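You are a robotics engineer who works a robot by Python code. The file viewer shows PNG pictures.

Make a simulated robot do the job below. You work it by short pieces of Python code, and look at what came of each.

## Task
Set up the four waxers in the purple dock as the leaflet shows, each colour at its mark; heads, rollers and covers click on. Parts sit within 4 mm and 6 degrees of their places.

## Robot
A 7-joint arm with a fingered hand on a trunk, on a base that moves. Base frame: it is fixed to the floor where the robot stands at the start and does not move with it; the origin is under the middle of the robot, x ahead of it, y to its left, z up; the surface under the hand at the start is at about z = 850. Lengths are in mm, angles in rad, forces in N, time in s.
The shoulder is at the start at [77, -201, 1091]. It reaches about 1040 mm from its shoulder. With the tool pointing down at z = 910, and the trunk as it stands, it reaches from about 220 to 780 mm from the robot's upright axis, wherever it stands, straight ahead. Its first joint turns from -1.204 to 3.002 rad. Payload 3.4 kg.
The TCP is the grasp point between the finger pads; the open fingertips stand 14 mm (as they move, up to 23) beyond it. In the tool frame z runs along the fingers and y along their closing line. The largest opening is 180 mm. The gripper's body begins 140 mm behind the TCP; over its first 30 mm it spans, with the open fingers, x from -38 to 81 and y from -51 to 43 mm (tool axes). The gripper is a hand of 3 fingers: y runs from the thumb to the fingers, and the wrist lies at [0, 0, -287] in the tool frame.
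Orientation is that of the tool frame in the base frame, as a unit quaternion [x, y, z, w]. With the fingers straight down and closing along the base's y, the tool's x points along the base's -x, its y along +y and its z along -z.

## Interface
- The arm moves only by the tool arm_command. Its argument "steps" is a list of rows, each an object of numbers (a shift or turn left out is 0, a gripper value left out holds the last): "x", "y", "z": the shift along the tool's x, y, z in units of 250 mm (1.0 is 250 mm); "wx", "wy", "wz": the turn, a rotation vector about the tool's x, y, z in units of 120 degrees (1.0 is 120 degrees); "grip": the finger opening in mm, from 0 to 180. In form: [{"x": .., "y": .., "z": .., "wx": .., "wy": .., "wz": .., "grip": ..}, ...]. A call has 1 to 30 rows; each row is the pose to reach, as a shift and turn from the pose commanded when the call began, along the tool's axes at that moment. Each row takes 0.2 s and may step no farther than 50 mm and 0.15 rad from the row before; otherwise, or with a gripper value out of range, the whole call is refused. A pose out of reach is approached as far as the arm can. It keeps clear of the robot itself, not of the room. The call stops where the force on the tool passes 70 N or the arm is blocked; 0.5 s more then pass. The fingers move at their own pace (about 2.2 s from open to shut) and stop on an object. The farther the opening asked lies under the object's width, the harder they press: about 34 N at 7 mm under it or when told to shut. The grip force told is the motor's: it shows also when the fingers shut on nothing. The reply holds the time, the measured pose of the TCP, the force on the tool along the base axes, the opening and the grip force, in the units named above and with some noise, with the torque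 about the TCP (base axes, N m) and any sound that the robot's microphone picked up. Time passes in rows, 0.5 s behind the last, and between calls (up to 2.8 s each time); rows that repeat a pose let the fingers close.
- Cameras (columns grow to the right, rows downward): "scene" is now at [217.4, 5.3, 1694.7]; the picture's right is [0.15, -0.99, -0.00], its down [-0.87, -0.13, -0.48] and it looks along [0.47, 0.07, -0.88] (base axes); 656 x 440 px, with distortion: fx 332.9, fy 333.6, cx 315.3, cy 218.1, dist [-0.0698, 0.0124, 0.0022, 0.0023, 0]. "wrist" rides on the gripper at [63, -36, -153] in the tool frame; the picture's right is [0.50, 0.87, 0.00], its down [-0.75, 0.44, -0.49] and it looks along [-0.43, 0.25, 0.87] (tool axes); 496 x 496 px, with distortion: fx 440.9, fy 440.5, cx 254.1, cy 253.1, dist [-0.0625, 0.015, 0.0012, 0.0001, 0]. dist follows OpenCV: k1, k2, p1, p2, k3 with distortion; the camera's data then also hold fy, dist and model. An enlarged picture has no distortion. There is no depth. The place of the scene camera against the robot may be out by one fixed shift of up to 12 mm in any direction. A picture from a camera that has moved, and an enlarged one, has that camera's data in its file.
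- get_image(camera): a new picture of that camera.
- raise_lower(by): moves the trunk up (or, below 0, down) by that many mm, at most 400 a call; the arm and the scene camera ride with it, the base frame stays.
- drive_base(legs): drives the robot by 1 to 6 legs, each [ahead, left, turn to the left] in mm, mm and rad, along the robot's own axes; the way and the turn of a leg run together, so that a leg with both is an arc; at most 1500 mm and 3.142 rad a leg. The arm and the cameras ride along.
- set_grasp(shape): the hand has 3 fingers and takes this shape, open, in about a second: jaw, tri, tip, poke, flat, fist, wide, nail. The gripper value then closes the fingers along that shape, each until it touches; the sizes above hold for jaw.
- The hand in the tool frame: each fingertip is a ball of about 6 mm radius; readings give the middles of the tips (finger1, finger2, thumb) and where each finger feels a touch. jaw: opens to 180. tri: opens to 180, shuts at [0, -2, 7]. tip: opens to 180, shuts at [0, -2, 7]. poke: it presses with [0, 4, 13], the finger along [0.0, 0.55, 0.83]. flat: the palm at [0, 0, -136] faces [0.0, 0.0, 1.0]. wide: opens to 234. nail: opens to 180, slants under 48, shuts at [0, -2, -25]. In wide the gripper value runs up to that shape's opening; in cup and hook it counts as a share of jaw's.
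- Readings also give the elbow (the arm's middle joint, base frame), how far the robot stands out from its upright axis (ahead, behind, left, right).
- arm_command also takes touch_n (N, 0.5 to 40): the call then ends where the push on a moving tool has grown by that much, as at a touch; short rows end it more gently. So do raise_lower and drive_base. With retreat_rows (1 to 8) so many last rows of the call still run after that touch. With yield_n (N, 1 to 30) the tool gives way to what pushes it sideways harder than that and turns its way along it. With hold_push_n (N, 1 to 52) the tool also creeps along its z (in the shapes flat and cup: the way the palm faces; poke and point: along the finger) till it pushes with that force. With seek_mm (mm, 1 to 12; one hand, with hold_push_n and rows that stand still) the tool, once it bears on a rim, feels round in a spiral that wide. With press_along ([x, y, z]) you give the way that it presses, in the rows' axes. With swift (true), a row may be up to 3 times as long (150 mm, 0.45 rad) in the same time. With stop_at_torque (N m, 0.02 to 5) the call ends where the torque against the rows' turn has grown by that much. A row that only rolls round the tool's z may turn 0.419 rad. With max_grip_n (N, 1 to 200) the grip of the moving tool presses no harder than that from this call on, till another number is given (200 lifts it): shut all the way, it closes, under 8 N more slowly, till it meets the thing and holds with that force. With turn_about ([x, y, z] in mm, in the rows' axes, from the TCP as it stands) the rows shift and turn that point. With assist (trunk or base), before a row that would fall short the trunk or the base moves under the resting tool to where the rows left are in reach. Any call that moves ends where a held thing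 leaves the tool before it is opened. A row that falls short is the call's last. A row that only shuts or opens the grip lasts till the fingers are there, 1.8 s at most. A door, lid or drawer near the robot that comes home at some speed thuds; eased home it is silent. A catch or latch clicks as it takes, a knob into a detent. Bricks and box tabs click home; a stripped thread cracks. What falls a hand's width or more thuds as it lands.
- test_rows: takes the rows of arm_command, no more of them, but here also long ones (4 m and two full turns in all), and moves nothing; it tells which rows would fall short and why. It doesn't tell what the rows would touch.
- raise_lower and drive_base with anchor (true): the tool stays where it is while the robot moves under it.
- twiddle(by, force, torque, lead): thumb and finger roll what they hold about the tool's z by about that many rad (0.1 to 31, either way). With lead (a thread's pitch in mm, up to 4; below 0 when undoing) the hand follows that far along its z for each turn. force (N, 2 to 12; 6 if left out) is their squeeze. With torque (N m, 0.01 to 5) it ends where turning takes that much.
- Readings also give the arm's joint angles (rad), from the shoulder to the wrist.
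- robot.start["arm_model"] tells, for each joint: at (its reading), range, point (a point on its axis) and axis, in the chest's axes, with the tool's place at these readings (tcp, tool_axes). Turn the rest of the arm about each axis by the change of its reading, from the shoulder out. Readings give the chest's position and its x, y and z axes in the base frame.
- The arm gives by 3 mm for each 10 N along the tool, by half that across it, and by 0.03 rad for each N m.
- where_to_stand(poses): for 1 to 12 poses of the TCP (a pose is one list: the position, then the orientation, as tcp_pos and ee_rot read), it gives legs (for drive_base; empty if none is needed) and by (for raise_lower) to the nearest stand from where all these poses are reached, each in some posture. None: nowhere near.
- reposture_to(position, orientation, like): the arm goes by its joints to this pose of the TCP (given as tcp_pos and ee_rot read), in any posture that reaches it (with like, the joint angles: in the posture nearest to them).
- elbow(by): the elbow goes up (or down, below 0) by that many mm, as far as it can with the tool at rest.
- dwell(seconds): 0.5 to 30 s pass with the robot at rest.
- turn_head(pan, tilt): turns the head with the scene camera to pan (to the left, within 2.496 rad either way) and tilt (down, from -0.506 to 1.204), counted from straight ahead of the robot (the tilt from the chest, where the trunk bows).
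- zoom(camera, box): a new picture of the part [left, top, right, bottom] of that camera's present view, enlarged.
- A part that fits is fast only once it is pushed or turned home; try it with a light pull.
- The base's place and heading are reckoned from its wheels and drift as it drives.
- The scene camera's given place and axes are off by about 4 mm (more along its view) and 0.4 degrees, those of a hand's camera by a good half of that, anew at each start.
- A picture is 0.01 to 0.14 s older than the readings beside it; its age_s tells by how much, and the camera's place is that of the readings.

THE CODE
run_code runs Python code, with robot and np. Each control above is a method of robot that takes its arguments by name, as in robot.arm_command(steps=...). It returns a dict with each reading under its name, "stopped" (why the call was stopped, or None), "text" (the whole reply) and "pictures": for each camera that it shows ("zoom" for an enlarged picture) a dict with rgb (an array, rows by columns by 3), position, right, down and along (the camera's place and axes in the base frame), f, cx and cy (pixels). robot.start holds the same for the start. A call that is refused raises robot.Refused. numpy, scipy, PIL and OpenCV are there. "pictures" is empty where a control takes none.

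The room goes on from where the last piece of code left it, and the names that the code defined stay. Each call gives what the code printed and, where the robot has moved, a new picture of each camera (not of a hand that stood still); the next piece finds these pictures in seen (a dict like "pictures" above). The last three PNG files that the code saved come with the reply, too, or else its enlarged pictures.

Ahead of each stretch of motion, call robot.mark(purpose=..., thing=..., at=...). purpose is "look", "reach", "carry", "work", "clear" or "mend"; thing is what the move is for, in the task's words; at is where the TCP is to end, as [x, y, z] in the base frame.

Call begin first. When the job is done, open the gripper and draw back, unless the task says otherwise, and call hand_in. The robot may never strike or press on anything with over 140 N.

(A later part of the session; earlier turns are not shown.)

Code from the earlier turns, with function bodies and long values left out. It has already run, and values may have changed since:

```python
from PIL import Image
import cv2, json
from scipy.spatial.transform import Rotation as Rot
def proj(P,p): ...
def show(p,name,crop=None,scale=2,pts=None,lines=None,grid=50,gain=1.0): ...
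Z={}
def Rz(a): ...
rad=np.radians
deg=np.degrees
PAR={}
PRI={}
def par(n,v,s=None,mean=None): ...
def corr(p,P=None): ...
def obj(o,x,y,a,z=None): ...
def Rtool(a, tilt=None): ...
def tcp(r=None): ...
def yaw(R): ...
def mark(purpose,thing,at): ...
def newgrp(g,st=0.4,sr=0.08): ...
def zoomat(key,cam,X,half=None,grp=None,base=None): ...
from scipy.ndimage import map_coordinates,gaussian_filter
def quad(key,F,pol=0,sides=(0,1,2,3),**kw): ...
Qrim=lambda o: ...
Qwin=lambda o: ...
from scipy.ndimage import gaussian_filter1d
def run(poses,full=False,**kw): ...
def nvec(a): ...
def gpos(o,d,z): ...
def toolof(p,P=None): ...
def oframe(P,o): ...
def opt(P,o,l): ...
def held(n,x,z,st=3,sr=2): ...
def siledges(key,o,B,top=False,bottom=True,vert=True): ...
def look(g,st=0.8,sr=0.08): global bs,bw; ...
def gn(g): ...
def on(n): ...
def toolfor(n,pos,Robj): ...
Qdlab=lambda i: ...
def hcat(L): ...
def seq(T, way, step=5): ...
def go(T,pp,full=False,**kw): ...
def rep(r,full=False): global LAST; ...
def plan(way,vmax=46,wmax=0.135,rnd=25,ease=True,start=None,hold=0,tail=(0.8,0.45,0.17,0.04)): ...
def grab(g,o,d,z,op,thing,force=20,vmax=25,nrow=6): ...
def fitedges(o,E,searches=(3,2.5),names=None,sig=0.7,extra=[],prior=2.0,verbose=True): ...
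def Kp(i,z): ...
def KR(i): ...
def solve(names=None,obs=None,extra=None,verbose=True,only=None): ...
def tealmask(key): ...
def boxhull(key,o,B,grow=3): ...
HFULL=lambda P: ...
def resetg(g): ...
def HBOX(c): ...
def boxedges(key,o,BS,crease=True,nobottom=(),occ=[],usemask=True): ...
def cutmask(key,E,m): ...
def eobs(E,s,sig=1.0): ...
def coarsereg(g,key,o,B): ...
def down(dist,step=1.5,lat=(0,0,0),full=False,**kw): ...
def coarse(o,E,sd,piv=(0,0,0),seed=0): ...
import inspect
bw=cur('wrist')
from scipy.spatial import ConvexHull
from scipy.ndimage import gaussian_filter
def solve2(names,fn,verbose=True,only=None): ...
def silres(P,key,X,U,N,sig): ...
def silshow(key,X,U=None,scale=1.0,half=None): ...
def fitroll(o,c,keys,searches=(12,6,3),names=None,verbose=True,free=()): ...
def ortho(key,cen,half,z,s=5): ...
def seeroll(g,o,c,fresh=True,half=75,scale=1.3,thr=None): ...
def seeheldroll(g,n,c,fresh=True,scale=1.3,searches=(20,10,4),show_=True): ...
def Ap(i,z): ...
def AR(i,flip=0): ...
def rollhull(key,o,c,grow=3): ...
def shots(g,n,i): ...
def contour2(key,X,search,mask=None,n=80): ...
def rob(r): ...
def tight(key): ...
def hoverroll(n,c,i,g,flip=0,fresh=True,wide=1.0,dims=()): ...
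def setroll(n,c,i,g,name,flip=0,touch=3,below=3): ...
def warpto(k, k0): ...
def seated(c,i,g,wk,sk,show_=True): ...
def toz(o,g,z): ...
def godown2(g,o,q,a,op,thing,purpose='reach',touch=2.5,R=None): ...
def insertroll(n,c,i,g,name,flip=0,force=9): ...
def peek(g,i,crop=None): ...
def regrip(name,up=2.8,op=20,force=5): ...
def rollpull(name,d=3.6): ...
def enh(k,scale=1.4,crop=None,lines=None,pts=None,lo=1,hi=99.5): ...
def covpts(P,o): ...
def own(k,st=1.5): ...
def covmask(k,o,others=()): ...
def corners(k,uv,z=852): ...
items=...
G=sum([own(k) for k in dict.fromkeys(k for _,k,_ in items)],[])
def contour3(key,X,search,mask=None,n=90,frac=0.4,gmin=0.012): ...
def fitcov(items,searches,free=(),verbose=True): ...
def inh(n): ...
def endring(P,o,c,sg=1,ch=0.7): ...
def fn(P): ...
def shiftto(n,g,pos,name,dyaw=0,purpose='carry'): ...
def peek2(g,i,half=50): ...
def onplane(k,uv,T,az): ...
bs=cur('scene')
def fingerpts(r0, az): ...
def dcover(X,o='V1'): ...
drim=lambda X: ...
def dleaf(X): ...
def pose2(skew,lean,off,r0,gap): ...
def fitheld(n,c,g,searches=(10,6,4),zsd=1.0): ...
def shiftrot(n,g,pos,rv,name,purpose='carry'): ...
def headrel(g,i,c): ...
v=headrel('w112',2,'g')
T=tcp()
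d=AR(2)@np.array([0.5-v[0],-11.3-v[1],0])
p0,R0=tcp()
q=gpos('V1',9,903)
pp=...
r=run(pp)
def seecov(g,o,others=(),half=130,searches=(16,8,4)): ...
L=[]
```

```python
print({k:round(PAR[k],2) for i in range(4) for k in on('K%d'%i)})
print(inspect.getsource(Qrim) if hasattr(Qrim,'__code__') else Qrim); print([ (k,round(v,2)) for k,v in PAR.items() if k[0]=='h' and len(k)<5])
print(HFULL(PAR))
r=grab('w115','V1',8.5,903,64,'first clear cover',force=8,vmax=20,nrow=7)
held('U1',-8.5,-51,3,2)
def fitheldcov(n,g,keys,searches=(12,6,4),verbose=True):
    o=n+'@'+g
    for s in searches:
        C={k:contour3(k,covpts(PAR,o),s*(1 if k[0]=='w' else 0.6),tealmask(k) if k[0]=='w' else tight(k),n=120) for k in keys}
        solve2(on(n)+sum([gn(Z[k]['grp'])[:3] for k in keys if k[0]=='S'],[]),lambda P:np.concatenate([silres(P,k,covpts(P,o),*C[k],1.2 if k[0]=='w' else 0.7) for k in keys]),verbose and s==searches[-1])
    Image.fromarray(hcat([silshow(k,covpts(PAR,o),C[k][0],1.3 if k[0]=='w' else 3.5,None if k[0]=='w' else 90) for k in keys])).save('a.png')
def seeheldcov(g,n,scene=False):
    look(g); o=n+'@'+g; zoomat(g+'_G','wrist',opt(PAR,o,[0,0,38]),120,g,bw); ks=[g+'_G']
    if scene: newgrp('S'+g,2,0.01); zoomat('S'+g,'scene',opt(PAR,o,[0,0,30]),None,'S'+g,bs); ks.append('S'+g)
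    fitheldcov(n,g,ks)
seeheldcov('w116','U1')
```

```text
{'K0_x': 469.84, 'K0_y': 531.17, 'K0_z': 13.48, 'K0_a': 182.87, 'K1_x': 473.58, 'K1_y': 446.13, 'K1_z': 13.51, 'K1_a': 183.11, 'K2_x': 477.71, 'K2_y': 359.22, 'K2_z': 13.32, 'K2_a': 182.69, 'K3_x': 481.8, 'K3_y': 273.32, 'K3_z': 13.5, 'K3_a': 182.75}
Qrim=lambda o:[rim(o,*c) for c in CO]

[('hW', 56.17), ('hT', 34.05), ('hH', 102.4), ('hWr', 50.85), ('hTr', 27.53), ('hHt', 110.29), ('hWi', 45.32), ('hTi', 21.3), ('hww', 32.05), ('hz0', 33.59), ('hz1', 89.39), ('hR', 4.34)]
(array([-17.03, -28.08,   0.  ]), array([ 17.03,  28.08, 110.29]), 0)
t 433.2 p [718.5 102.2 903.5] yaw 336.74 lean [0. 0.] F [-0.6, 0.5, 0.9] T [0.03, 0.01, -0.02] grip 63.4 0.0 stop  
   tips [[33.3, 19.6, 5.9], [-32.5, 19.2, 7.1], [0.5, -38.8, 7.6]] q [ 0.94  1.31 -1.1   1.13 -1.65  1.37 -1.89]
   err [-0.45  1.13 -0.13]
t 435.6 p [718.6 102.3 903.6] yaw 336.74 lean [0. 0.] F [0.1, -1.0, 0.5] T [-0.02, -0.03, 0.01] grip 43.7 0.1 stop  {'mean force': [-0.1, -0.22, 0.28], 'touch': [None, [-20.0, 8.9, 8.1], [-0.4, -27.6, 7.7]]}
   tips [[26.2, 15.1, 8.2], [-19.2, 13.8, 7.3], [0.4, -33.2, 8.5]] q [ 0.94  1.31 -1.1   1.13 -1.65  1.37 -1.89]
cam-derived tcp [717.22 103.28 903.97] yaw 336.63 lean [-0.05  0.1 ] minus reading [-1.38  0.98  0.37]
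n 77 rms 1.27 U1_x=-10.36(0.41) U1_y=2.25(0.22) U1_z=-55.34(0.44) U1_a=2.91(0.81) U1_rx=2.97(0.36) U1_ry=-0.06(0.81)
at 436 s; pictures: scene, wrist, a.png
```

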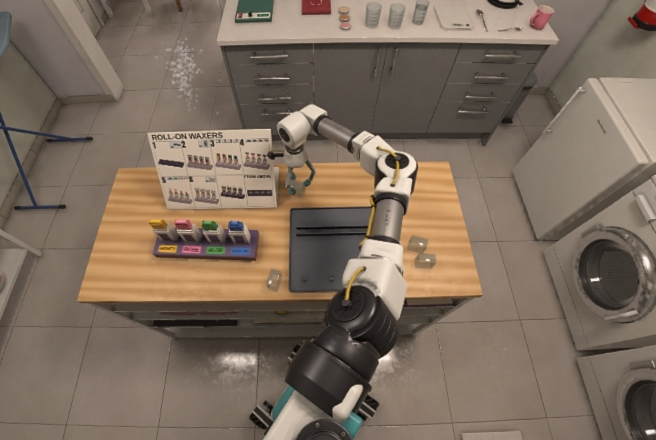

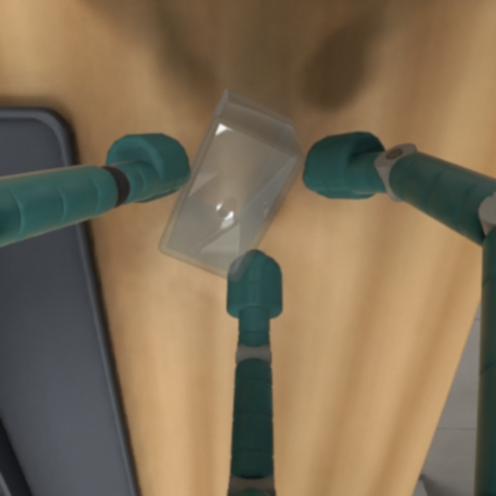

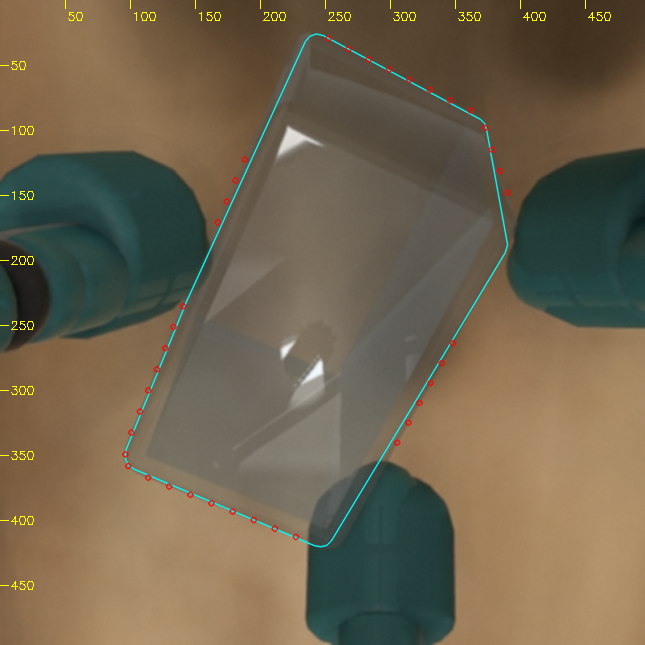

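```python
r=rep(robot.arm_command(steps=[{'grip':0}]*4,max_grip_n=8))
held('U1',-10,-52,3,2); PAR['U1_a']=3
seeheldcov('w117','U1',scene=True)
```

```text
t 437.0 p [718.6 102.2 903.5] yaw 336.74 lean [0. 0.] F [-0.1, -0.7, -0.2] T [0.01, 0.02, -0.03] grip 45.7 0.0 stop  {'mean force': [0.27, -0.19, 0.5], 'touch': [None, [-9.5, 3.9, 8.4], [1.2, -35.6, 8.6]]}
   tips [[26.2, 15.1, 8.2], [-9.1, 7.7, 7.5], [0.0, -40.4, 7.4]] q [ 0.94  1.31 -1.1   1.13 -1.65  1.37 -1.89]
cam-derived tcp [717.29 103.19 903.86] yaw 336.62 lean [-0.05  0.1 ] minus reading [-1.31  0.99  0.36]
n 47 rms 1.94 U1_x=-3.63(0.57) U1_y=1.65(0.49) U1_z=-53.56(2.18) U1_a=1.46(0.54) U1_rx=5.86(0.46) U1_ry=-7.52(0.47) gSw117_tx=1.20(1.49) gSw117_ty=-5.01(0.62) gSw117_tz=1.48(1.80)
at 437 s; pictures: scene, wrist, a.png
```

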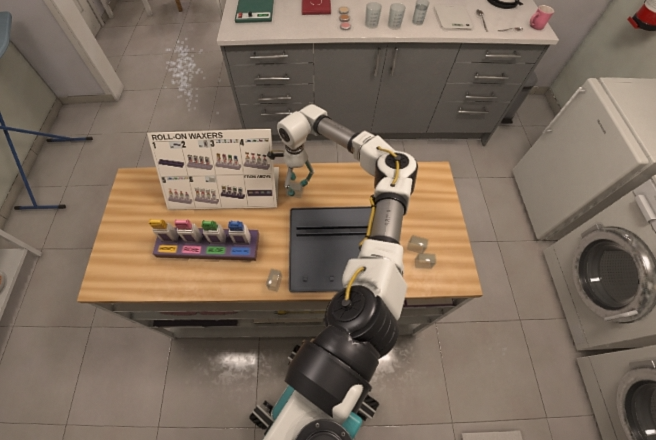

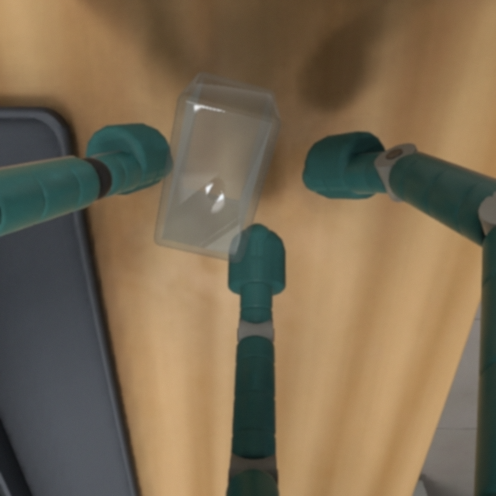

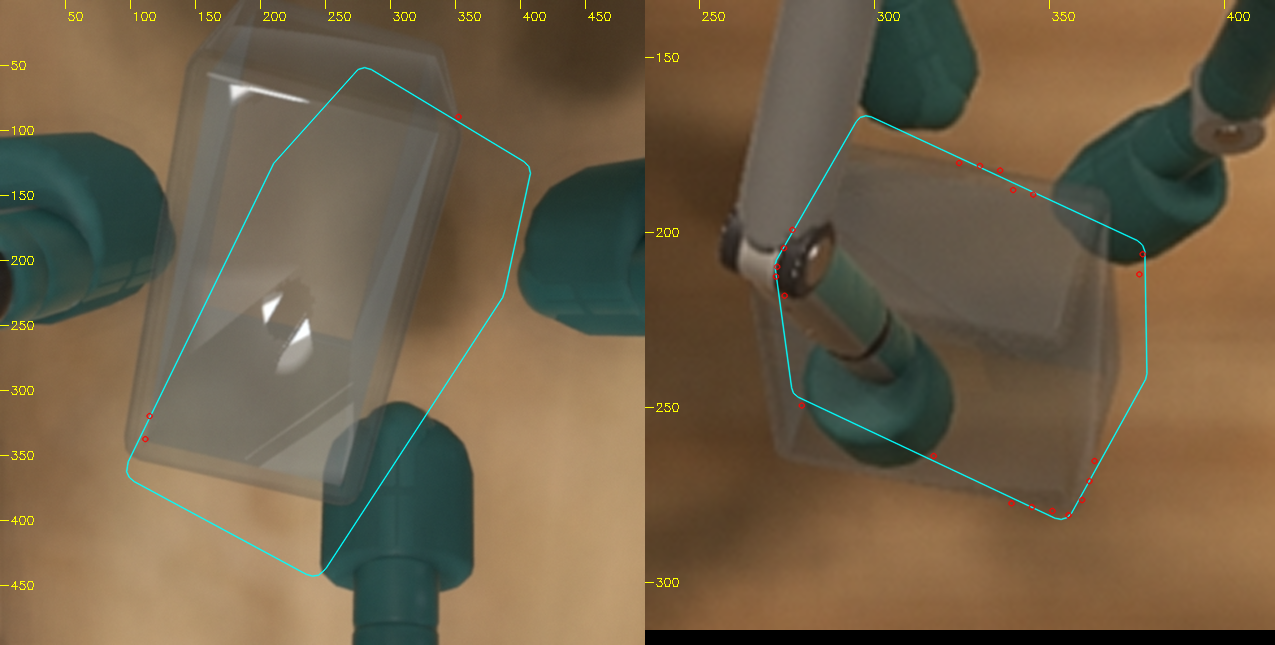

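```python
r=rep(robot.arm_command(steps=[{'grip':0}]*6,max_grip_n=14))
look('w118'); show(bw,'a.png',crop=(60,40,440,380),scale=2)
```

```text
t 438.3 p [718.5 102.3 903.4] yaw 336.74 lean [0. 0.] F [-0.8, 0.3, 0.2] T [0.0, 0.02, 0.0] grip 38.3 14.3 stop  {'mean force': [0.08, -0.01, 0.06], 'touch': [None, [3.3, 5.7, 3.8], [1.9, -35.1, 5.8]]}
   tips [[10.9, 5.1, 2.4], [3.7, 8.4, 5.5], [0.0, -38.1, 6.1]] q [ 0.94  1.31 -1.1   1.13 -1.65  1.37 -1.89]
cam-derived tcp [717.21 103.29 903.66] yaw 336.63 lean [-0.05  0.1 ] minus reading [-1.29  0.99  0.26]
at 438 s; pictures: scene, wrist, a.png
```

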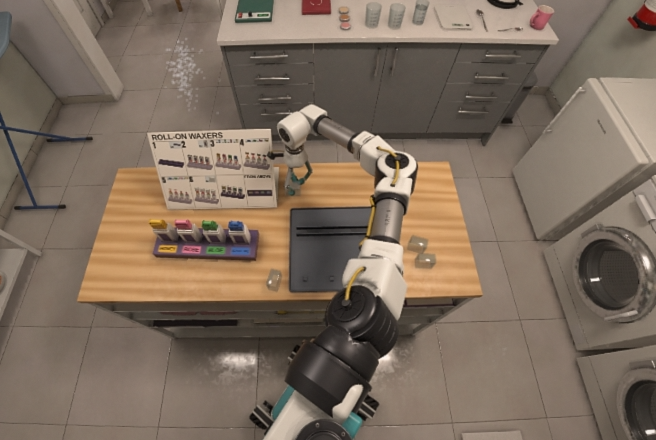

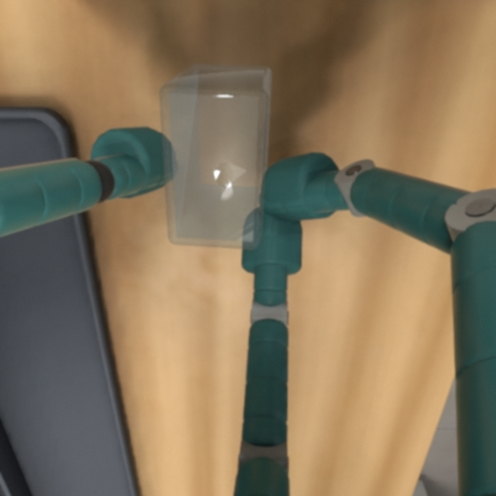

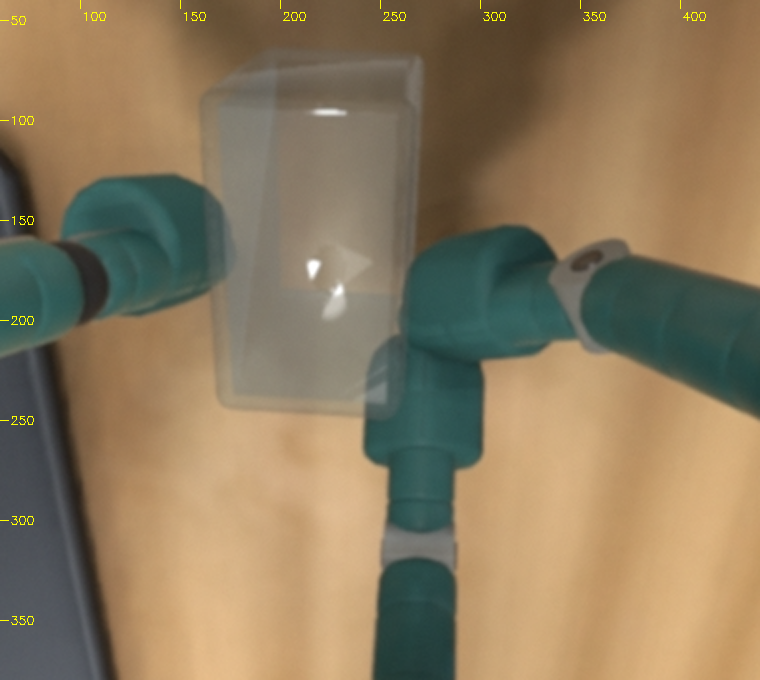

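```python
held('U1',-16,-51.5,5,4); PAR['U1_a']=27; PAR['U1_y']=4; PRI['U1_a']=(27,10); PRI['U1_z']=(-51.5,1.5)
o='U1@w118'; zoomat('w118_G','wrist',opt(PAR,o,[0,0,38]),120,'w118',bw); newgrp('Sw118',1.5,0.01); zoomat('Sw118','scene',opt(PAR,o,[0,0,30]),None,'Sw118',bs)
k='w118_G'
c0=corr(Z['w118']); pts=np.array([(160,86),(266,94),(261,249),(168,244),(194,64),(271,68)],float)
loc=lambda P:[[-P['vT']/2+.7,P['vW']/2-.7,P['vH']-.7],[P['vT']/2-.7,P['vW']/2-.7,P['vH']-.7],[P['vT']/2-.7,-P['vW']/2+.7,P['vH']-.7],[-P['vT']/2+.7,-P['vW']/2+.7,P['vH']-.7],[-P['vT']/2+.7,P['vW']/2-.7,0],[P['vT']/2-.7,P['vW']/2-.7,0]]
solve2(on('U1'),lambda P:((proj([opt(P,o,l) for l in loc(P)],corr(Z['w118'],P))-pts)/1.2).ravel())
for n_ in on('U1'): PRI[n_]=(PAR[n_],3)
fitheldcov('U1','w118',[k,'Sw118'],searches=(8,5,4))
```

```text
n 12 rms 1.23 U1_x=-19.01(0.40) U1_y=14.15(0.40) U1_z=-49.16(0.81) U1_a=27.16(0.44) U1_rx=2.45(0.45) U1_ry=-2.74(0.45)
n 138 rms 0.70 U1_x=-18.89(0.07) U1_y=14.24(0.09) U1_z=-48.69(0.22) U1_a=27.63(0.14) U1_rx=2.44(0.13) U1_ry=-2.89(0.10) gSw118_tx=-1.72(0.80) gSw118_ty=1.16(0.21) gSw118_tz=-0.26(1.21)
at 438 s; pictures: a.png
```

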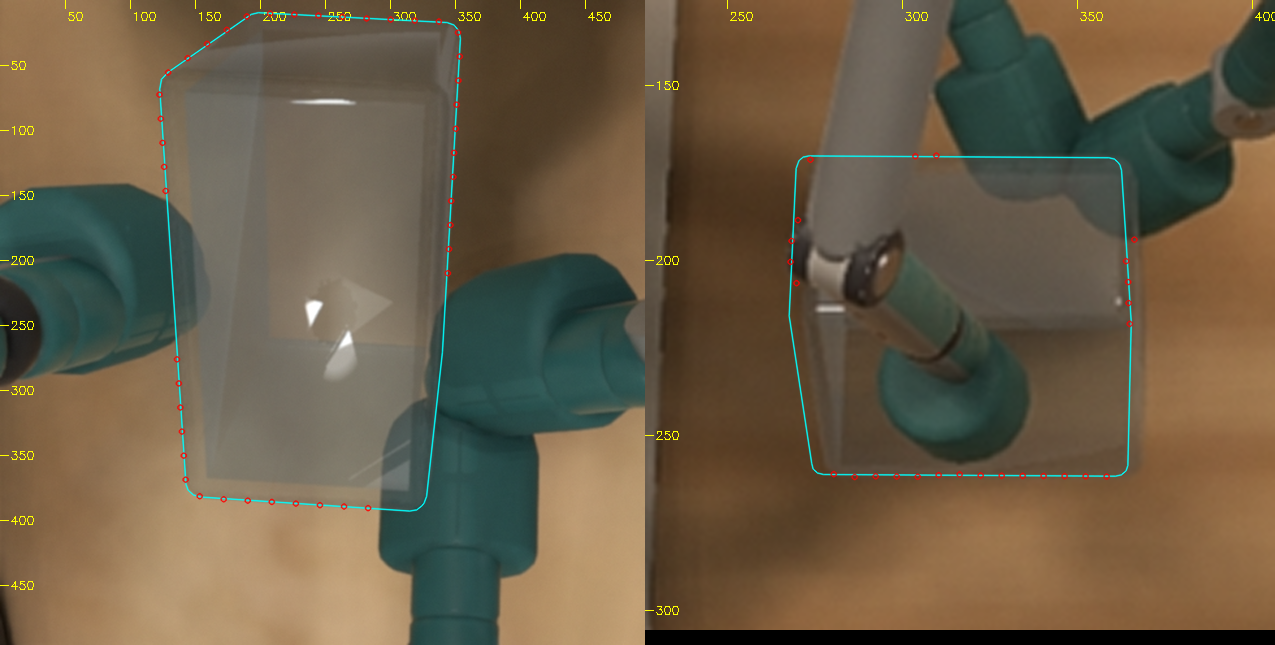

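```python
p,R=oframe(PAR,'U1@w118'); PAR.update(V1_x=p[0],V1_y=p[1],V1_a=364.3); print(p)
mark('mend','first clear cover, grip anew',tcp()[0])
r=rep(robot.arm_command(steps=[{'grip':74}]))
look('w119'); k='w119_V'; zoomat(k,'wrist',opt(PAR,'V1',[0,0,35]),135,'w119',bw)
Image.fromarray(silshow(k,covpts(PAR,'V1'),None,1.3)).save('a.png')
```

```text
[705.47 123.94 855.02]
t 440.5 p [718.6 102.2 903.5] yaw 336.74 lean [0. 0.] F [0.6, -0.5, 0.9] T [0.0, 0.01, -0.02] grip 73.4 0.1 stop  {'mean force': [0.01, -0.17, -0.2]}
   tips [[37.3, 22.3, 8.3], [-37.3, 22.4, 6.9], [-0.4, -42.9, 7.1]] q [ 0.94  1.31 -1.1   1.13 -1.65  1.37 -1.89]
cam-derived tcp [717.21 103.22 903.85] yaw 336.63 lean [-0.05  0.11] minus reading [-1.39  1.02  0.35]
at 441 s; pictures: scene, wrist, a.png
```

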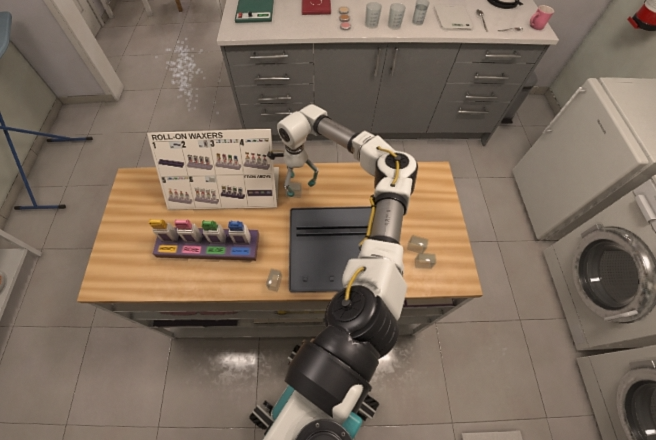

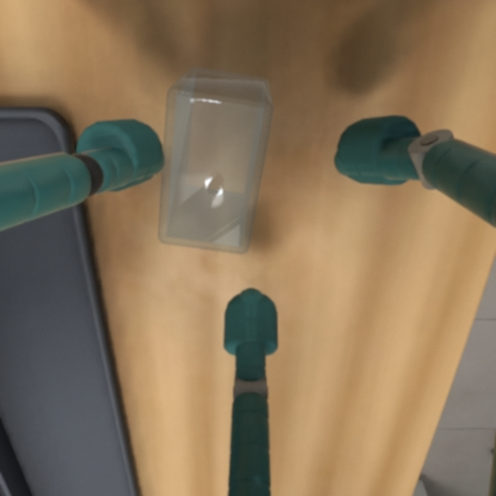

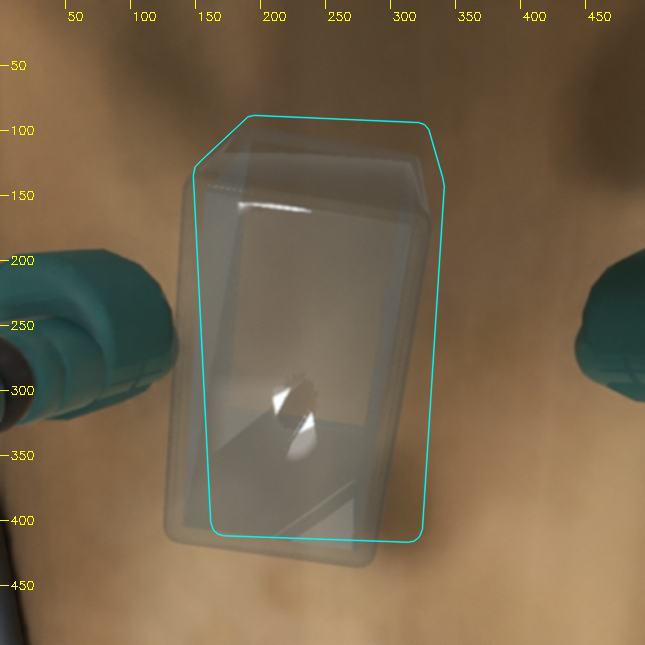

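```python
PAR.update(V1_x=701,V1_y=122,V1_a=358.5); C=fitcov([('V1',k,())],(12,6,4))
def covgrip(o,z=903): a=PAR[o+'_a']; return np.array([PAR[o+'_x'],PAR[o+'_y'],z])+8.0*nvec(a-90),a-30
q,yw=covgrip('V1'); T=toolof(Z['w119']); mark('mend','first clear cover, grip anew',q); print(q,yw)
rv=Rot.from_matrix(Rtool(yw)@T[1].T).as_rotvec()
pp=[(T[0]+(q-T[0])*s,Rot.from_rotvec(rv*s).as_matrix()@T[1],g_) for s,g_ in ((0.2,74),(0.5,72),(0.8,66),(0.95,58),(1,52),(1,52))]
r=go(T,pp)
look('w120'); k='w120_V'; zoomat(k,'wrist',opt(PAR,'V1',[0,0,35]),135,'w120',bw); C=fitcov([('V1',k,())],(12,6,4))
Image.fromarray(silshow(k,covpts(PAR,'V1'),C['V1',k][0],1.3)).save('a.png')
print('tcp minus goal',toolof(Z['w120'])[0]-covgrip('V1')[0],yaw(toolof(Z['w120'])[1])-covgrip('V1')[1])
```

```text
n 66 rms 1.66 V1_x=701.49(0.05) V1_y=120.21(0.06) V1_a=359.89(0.11)
[701.47 112.21 903.  ] 329.8915372101799
t 442.1 p [702.8 110.8 902.2] yaw 330.00 lean [ 0.23 -0.4 ] F [0.2, 0.7, -0.3] T [-0.01, -0.01, 0.03] grip 51.0 0.1 stop  
   tips [[26.7, 16.0, 8.0], [-27.6, 16.6, 6.8], [0.1, -32.1, 6.6]] q [ 0.94  1.31 -1.1   1.19 -1.67  1.37 -1.72]
   err [-0.06 -0.4  -0.45]
cam-derived tcp [702.8  110.76 903.07] yaw 329.98 lean [ 0.11 -0.37] minus reading [-0.   -0.04  0.87]
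n 63 rms 1.69 V1_x=702.53(0.05) V1_y=119.72(0.08) V1_a=360.17(0.12)
tcp minus goal [ 0.24 -0.97  0.07] -0.1984379266277756
at 442 s; pictures: scene, wrist, a.png
```

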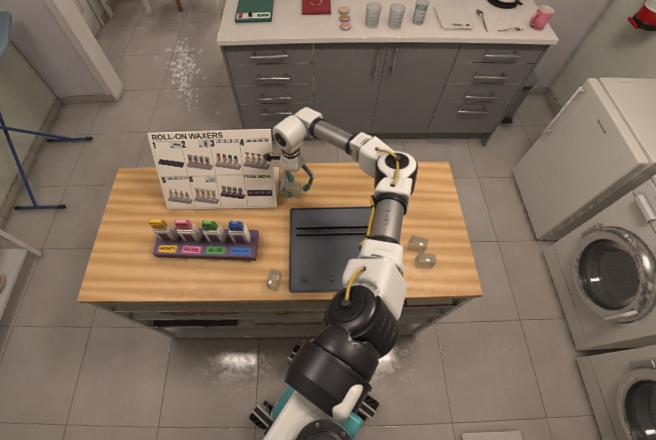

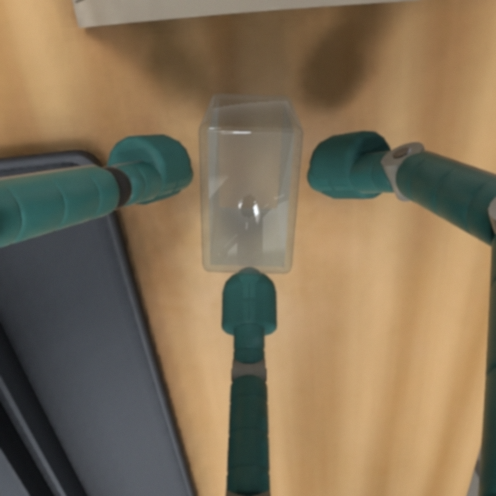

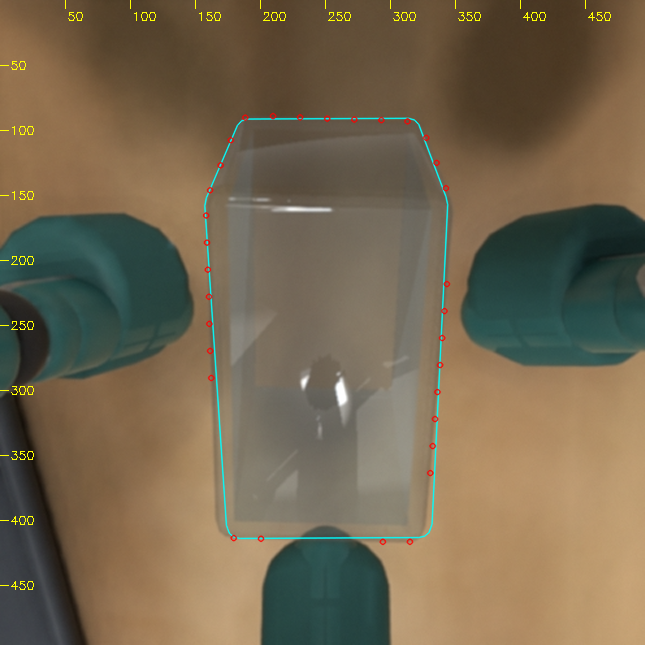

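```python
def covclose(force=14): return rep(robot.arm_command(steps=[{'grip':42}]*2+[{'grip':33}]*4,max_grip_n=force))
r=covclose()
def heldcov(n,z=-51):
    e=Rz(rad(120))@[8,0,0]; held(n,e[0],z,3,2); par(n+'_y',e[1],3); par(n+'_a',30,4)
heldcov('U2'); seeheldcov('w121','U2',scene=True); v=inh('U2')
```

```text
t 443.9 p [702.8 110.8 902.1] yaw 330.00 lean [ 0.23 -0.4 ] F [-0.3, -0.2, 0.1] T [0.01, -0.03, 0.01] grip 39.3 14.0 stop  {'mean force': [-0.09, -0.18, 0.08], 'touch': [[18.6, 10.2, 6.8], [-17.1, 10.7, 5.7], [2.0, -20.3, 5.5]]}
   tips [[20.6, 13.4, 6.9], [-20.7, 11.9, 5.9], [-0.1, -23.9, 6.0]] q [ 0.94  1.31 -1.1   1.19 -1.67  1.37 -1.72]
cam-derived tcp [702.89 110.74 902.98] yaw 329.99 lean [ 0.09 -0.37] minus reading [ 0.09 -0.06  0.88]
n 149 rms 1.27 U2_x=-4.97(0.12) U2_y=9.04(0.12) U2_z=-49.71(0.29) U2_a=29.97(0.11) U2_rx=0.36(0.16) U2_ry=0.07(0.16) gSw121_tx=-0.52(0.96) gSw121_ty=2.11(0.23) gSw121_tz=-0.33(1.50)
along, across, z [ 10.31  -0.21 -49.71] turn -0.027437056392006554 pitch 0.36176077550900726 0.06946930962229102
at 444 s; pictures: scene, wrist, a.png
```

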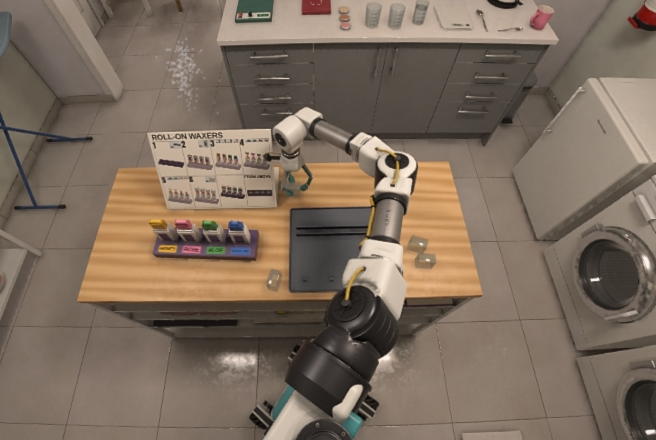

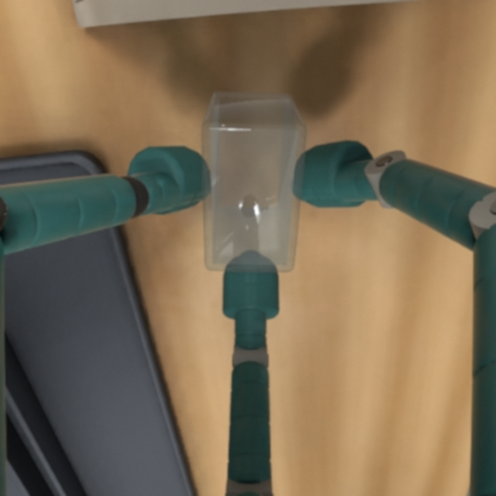

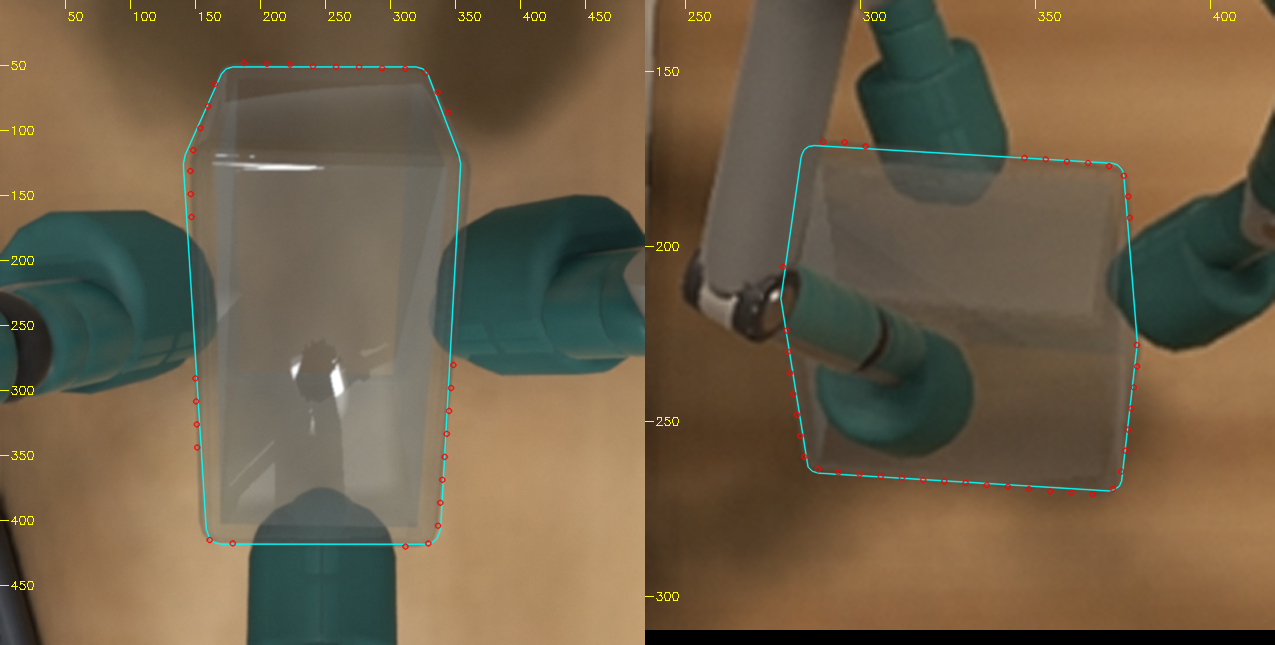

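```python
def hullidx(key,X,U):
    uv=proj(X,corr(Z[key])); vi=ConvexHull(uv).vertices; h=uv[vi]; d=np.roll(h,-1,0)-h; l2=(d*d).sum(1)
    t=np.clip(((U[:,None]-h[None])*d[None]).sum(2)/l2,0,1); j=np.linalg.norm(U[:,None]-h[None]-t[...,None]*d[None],axis=2).argmin(1)
    keep=l2[j]>8**2
    return U[keep],vi[j][keep],np.roll(vi,-1)[j][keep]
def lineres(P,key,X,C,sig):
    U,i,j=C
    if not len(U): return np.zeros(0)
    uv=proj(X,corr(Z[key],P)); d=uv[j]-uv[i]; n=np.c_[d[:,1],-d[:,0]]/np.linalg.norm(d,axis=1)[:,None]; return ((uv[i]-U)*n).sum(1)/sig
def covC(k,o,s,mask,n=110,gen=False):
    X=covpts(PAR,o); U=(contour4 if gen else contour3)(k,X,s*(1 if k[0]=='w' else 0.6),mask,n=n)[0]
    return hullidx(k,X,U) if len(U) else (U,[],[])
def fitcov(items,searches,free=(),verbose=True):
    for s in searches:
        C={(o,k):covC(k,o,s,covmask(k,o,oth)) for o,k,oth in items}
        fn=lambda P:np.concatenate([lineres(P,k,covpts(P,o),C[o,k],1.2 if k[0]=='w' else 0.7) for o,k,_ in items])
        solve2(sum([[o+'_x',o+'_y',o+'_a'] for o,_,_ in items],[])+list(free),fn,verbose and s==searches[-1],only=('V','v'))
    return C
def fitheldcov(n,g,keys,searches=(12,6,4),verbose=True,free=()):
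    o=n+'@'+g
    for s in searches:
        C={k:covC(k,o,s,tealmask(k) if k[0]=='w' else tight(k),130) for k in keys}
        solve2(on(n)+sum([gn(Z[k]['grp'])[:3] for k in keys if k[0]=='S'],[])+list(free),lambda P:np.concatenate([lineres(P,k,covpts(P,o),C[k],1.2 if k[0]=='w' else 0.7) for k in keys]),verbose and s==searches[-1])
    Image.fromarray(hcat([silshow(k,covpts(PAR,o),C[k][0],1.3 if k[0]=='w' else 3.5,None if k[0]=='w' else 90) for k in keys])).save('a.png')
# size from the close wrist pictures and the older ones together
obj('Va',710.34,105.42,336.5); obj('Vb',702.5,119.7,358.5); obj('Vc',712,103.8,155.6)
its=[('Va','w115_V',()),('Vb','w120_V',()),('Vc','S64_rg',()),('Vc','w85_c1',()),('Vc','w32_c1',())]+items[3:]
C=fitcov(its,(10,6,4),free=['vT','vW','vH','vR']+G)
PRI['U2_z']=(-50.9,0.7); fitheldcov('U2','w121',['w121_G','Sw121']); v=inh('U2')
```

```text
n 851 rms 0.36 Va_x=710.37(0.04) Va_y=105.31(0.06) Va_a=335.34(0.13) Vb_x=702.09(0.03) Vb_y=119.60(0.06) Vb_a=358.10(0.11) Vc_x=711.66(0.87) Vc_y=103.44(0.87) Vc_a=155.53(0.12) V2_x=347.50(1.50) V2_y=142.90(1.50) V2_a=80.32(0.18) V3_x=510.69(1.06) V3_y=-336.65(1.06) V3_a=166.52(0.18) V4_x=451.63(1.06) V4_y=-358.63(1.06) V4_a=180.82(0.22) vT=34.93(0.06) vW=57.84(0.07) vH=57.38(0.10) vR=2.87(0.14)
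n 161 rms 0.42 U2_x=-5.63(0.12) U2_y=8.76(0.09) U2_z=-49.23(0.19) U2_a=28.03(0.09) U2_rx=-0.27(0.15) U2_ry=0.87(0.14) gSw121_tx=-1.09(0.84) gSw121_ty=2.19(0.20) gSw121_tz=0.52(1.30)
along, across, z [ 10.4    0.5  -49.23] turn -1.970699026128493 pitch -0.2688350330289879 0.8725588143352143
at 444 s; pictures: a.png
```

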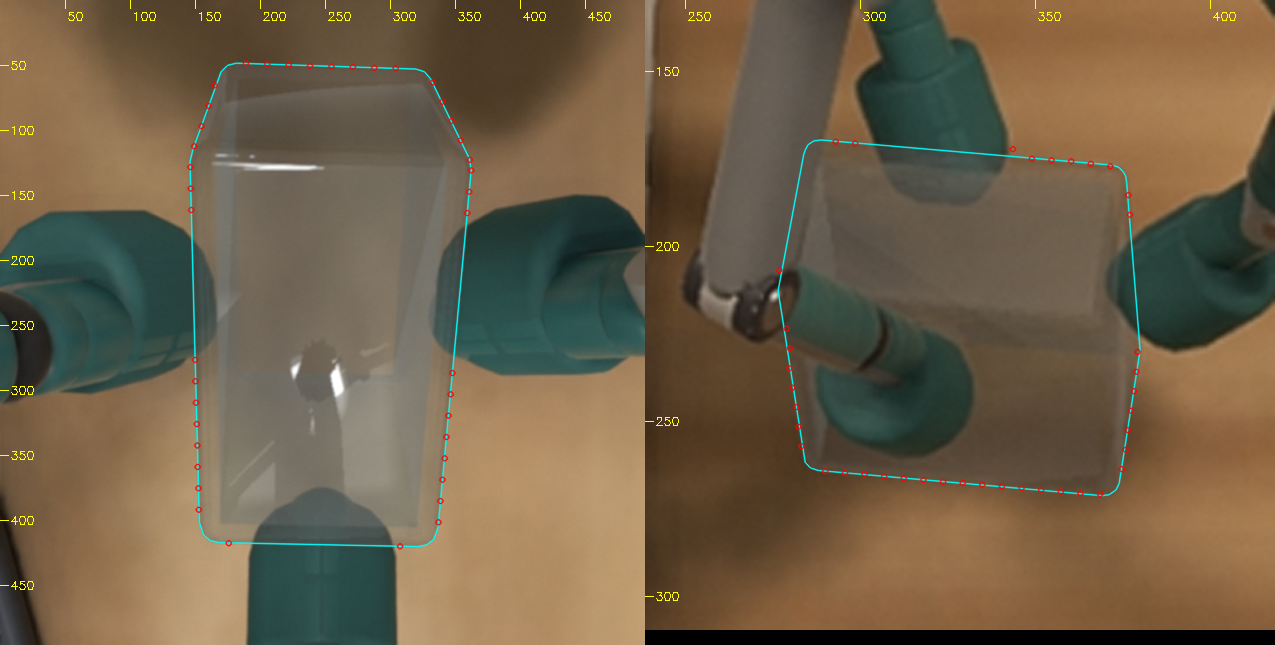

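```python
SH=PAR['hH']
def KRf(i): return KR(i)@Rz(np.pi)
def carrycov(n,i,name,via,vmax=40):
    a,Ra=toolfor(n,Kp(i,SH+60),KRf(i)); a=a-np.array([2.0,-2.3,-0.5]); print(a,yaw(Ra))
    p0,R0=tcp(); mark('carry',name,a-[0,0,60])
    pp=seq((p0,R0),[(p0+[0,0,5],None,5)]); pp+=plan(via+[(a+[0,-30,14],Ra),(a,Ra)],rnd=40,vmax=vmax,start=(pp[-1][0],R0))
    print(len(pp)); return run(pp)
p0=tcp()[0]
r=carrycov('U2',0,'first clear cover onto the honey waxer',[(p0+[-15,-5,80],None),((560,190,1085),332),((480,330,1097),334)])
def covshots(g,n,i):
    o=n+'@'+g; look(g); newgrp('S'+g,1.5,0.1)
    zoomat(g+'_D','wrist',Kp(i,60),150,g,bw); zoomat('S'+g,'scene',(Kp(i,70)+opt(PAR,o,[0,0,30]))/2+[0,-15 if i<2 else 15,0],None,'S'+g,bs); zoomat(g+'_G','wrist',(opt(PAR,o,[0,0,40])*2+Kp(i,110))/3,125,g,bw)
covshots('w122','U2',0)
Image.fromarray(hcat([show(Z['w122_G'],None,scale=1.5,gain=1.2),show(Z['Sw122'],None,scale=2,crop=(150,30,520,420),gain=1.2)])).save('a.png')
```

```text
[ 468.44  523.26 1077.68] 334.8429618290983
20
t 448.5 p [ 468.9  522.1 1078.4] yaw 334.99 lean [0.61 0.11] F [-0.7, 0.5, -0.9] T [0.0, 0.0, 0.02] grip 39.8 14.2 stop  {'touch': [[19.9, 9.2, 6.3], [-15.7, 9.0, 6.3], [1.7, -22.3, 5.6]]}
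   tips [[20.9, 11.4, 6.0], [-19.4, 11.4, 5.6], [0.9, -24.7, 5.9]] q [ 1.52  0.39 -1.23  0.73 -1.86  1.73 -1.35]
   err [ 0.46 -1.16  0.72] [0.24 0.3  0.15]
cam-derived tcp [ 468.62  524.06 1078.21] yaw 335.00 lean [0.57 0.21] minus reading [-0.28  1.96 -0.19]
at 448 s; pictures: scene, wrist, a.png
```

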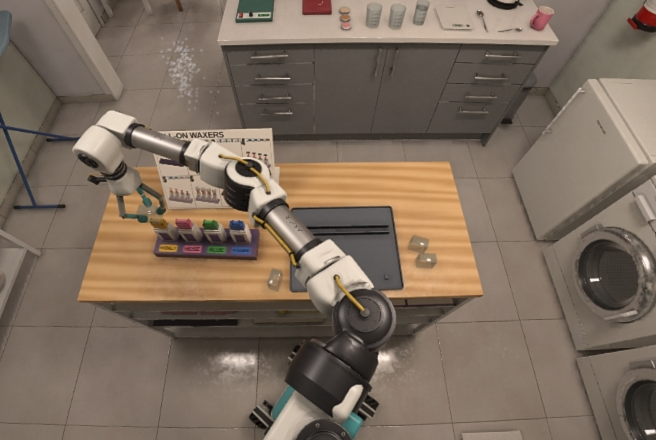

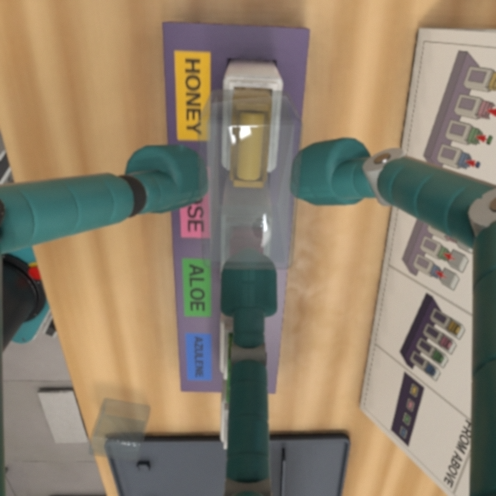

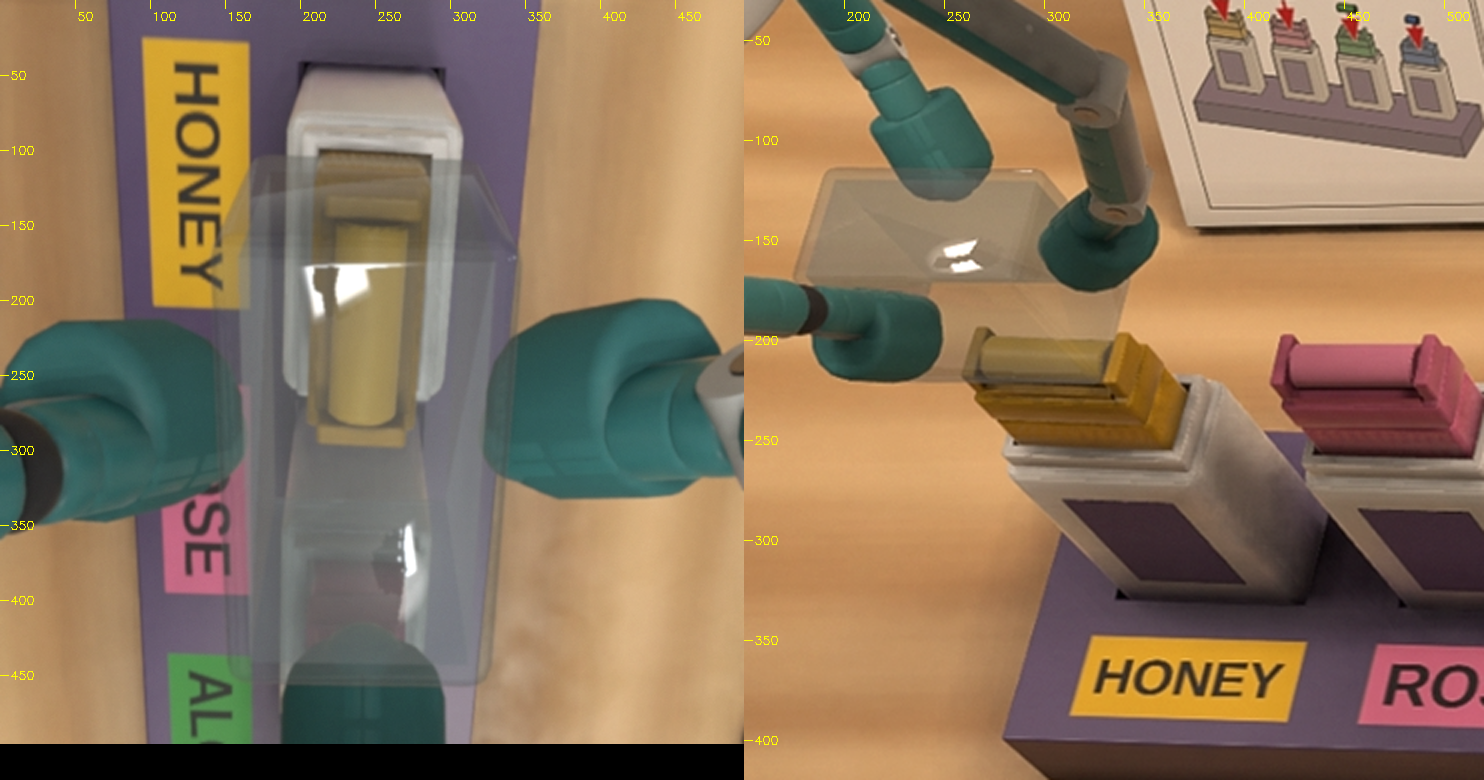

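```python
def contour4(key,X,search,mask=None,n=90,frac=0.45,gmin=0.012):
    uv=proj(X,corr(Z[key])); h=uv[ConvexHull(uv).vertices]; d=np.roll(h,-1,0)-h; l=np.linalg.norm(d,axis=1); S=np.r_[0,np.cumsum(l)]
    im=np.log(gaussian_filter(Z[key]['rgb'].astype(float),(0.6,0.6,0))+15); H,Wd=im.shape[:2]; out=[]; ts=np.arange(-search-2,search+2.01,0.25)
    for s in np.linspace(0,S[-1],n,endpoint=False):
        j=np.searchsorted(S,s,'right')-1; q=h[j]+d[j]*(s-S[j])/l[j]; nn=np.array([d[j,1],-d[j,0]])/l[j]; t=np.array([-nn[1],nn[0]]); pts=q+ts[:,None]*nn
        if pts.min()<5 or pts[:,0].max()>Wd-6 or pts[:,1].max()>H-6: continue
        pr=np.mean([[map_coordinates(im[...,ch],(pts+k*t).T[::-1],order=1) for ch in range(3)] for k in (-3,-1.5,0,1.5,3)],0)
        G=np.gradient(gaussian_filter1d(pr,3,axis=1),0.25,axis=1); g=np.sqrt((G.mean(0)**2)+3*((G-G.mean(0))**2).sum(0))
        pk=[k for k in range(8,len(g)-8) if g[k]>=g[k-1] and g[k]>g[k+1] and g[k]>max(gmin,frac*g[8:-8].max())]
        if not pk: continue
        u=q+ts[pk[-1]]*nn
        if mask is not None and any(mask[int(round(min(max(w[1],0),H-1))),int(round(min(max(w[0],0),Wd-1)))] for w in (u,u+3*nn,q)): continue
        out.append((u,nn))
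    return (np.array([o[0] for o in out]),np.array([o[1] for o in out])) if out else (np.zeros((0,2)),np.zeros((0,2)))
VB=lambda P:(np.array([-P['vT']/2,-P['vW']/2,0]),np.array([P['vT']/2,P['vW']/2,P['vH']]),1)
TOPB=lambda P:(np.array([-10.3,-22.3,P['hHt']]),np.array([10.3,22.3,148.]),0)
KBODY=lambda P:(np.array([-P['hT']/2,-P['hW']/2,23]),np.array([P['hT']/2,P['hW']/2,P['hH']]),P['hR'])
def qe4(F): return [(F[j],F[(j+1)%4]) for j in range(4)]
def Kedges(k,i,n=None,g=None):
    K='K%d'%i; m=(tealmask(k) if k[0]=='w' else tight(k))|boxhull(k,K,TOPB,2)
    E=qe4(Qrim(K))+[e for e in siledges(k,K,KBODY,top=True,bottom=False)]
    if k[0]=='S': E+=qe4(Qwin(K))
    E=cutmask(k,E,m)
    # drop edges that run close along the cover's outline
    if n:
        uv=proj(covpts(PAR,n+'@'+g),corr(Z[k])); mm=np.zeros(m.shape,np.uint8); cv2.polylines(mm,[cv2.convexHull(np.round(uv).astype(np.int32))],True,1,9 if k[0]=='w' else 5); E=cutmask(k,E,mm>0)
    return E
def hovercov(n,i,g,fresh=True,sd=1.0):
    o=n+'@'+g; wk,dk,sk=g+'_G',g+'_D','S'+g; K='K%d'%i
    if fresh: covshots(g,n,i)
    resetg(g); resetg('S'+g); coarsereg(g,dk,o,VB)
    def stat(k,s):
        m=(tealmask(k) if k[0]=='w' else tight(k))|boxhull(k,o,VB,4)
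        for j in range(4): m=m|boxhull(k,'K%d'%j,lambda P:(np.array([-18,-29,0]),np.array([18,29,160.]),0),2)
        return sum([quad(k,Qdlab(j),0,search=s,mask=m,t0=0.08,t1=0.92) for j in range(4)],[])
    for s in (4,3):
        st=stat(dk,s)+stat(sk,s); solve(gn(g)+gn('S'+g),st,verbose=False)
    mk=lambda:{k:Kedges(k,i,n,g) for k in (wk,sk)}
    s2=coarse(K,mk(),np.array([0.5,0.5,0,0,0,0.3])*sd,(0,0,100)); x0={k:PAR[k] for k in on(n)}
    for s in (5,4,3):
        E=mk(); ob_=eobs(E,min(s,4)); C={k:covC(k,o,s,tealmask(k) if k==wk else tight(k),130,gen=True) for k in (wk,sk)}
        for k in on(n): PRI[k]=(x0[k],0.5*sd)
        for k in on(K): PRI[k]=(PAR[k],0.7 if k[-1]!='z' else 0.1)
        ex=lambda P:rob(np.concatenate([lineres(P,k,covpts(P,o),C[k],1.5 if k==wk else 0.9) for k in C]))
        solve(on(n)+on(K)+gn(g)+gn('S'+g),ob_+st,extra=ex,verbose=s==3,only=(n,K))
    p,R=oframe(PAR,o); rel=KR(i).T@(p-Kp(i,SH)); rot=deg(Rot.from_matrix(KR(i).T@R@Rz(np.pi)).as_rotvec())
    print('score',s2,'g',[round(PAR[k],2) for k in gn(g)],'\nrel to seat: pos',rel,'rot',rot); L=[]
    for k in (wk,sk):
        cc=corr(Z[k]); uv=proj(covpts(PAR,o),cc); h=uv[ConvexHull(uv).vertices]; ls=list(zip(h,np.roll(h,-1,0)))+[tuple(proj([a(PAR),b(PAR)],cc)) for a,b in E[k]]
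        u,v=(proj(Kp(i,80),cc)[0]+uv.mean(0))/2; pts=[q[1] for q in ob_ if q[0]==k]+list(C[k][0][::2])
        L.append(show(Z[k],None,scale=1.4 if k==wk else 2.9,crop=None if k==wk else (u-135,v-120,u+135,v+120),lines=ls,pts=pts,gain=1.15))
    Image.fromarray(hcat(L)).save('a.png'); return rel,rot
rel,rot=hovercov('U2',0,'w122',fresh=False,sd=1.5)
```

```text
n 58 rms 0.3 bad []
U2_x=-6.84(0.12) U2_y=9.40(0.10) U2_z=-49.13(0.22) U2_a=28.65(0.12) U2_rx=-0.17(0.20) U2_ry=0.55(0.16) K0_x=470.29(0.13) K0_y=531.17(0.22) K0_z=13.50(0.10) K0_a=182.05(0.28)
score 0.96 g [1.75, -3.25, 0.17, -0.03, -0.04, 0.01] 
rel to seat: pos [ 1.48 -1.18 61.38] rot [-0.25  0.05  1.62]
at 448 s; pictures: a.png
```

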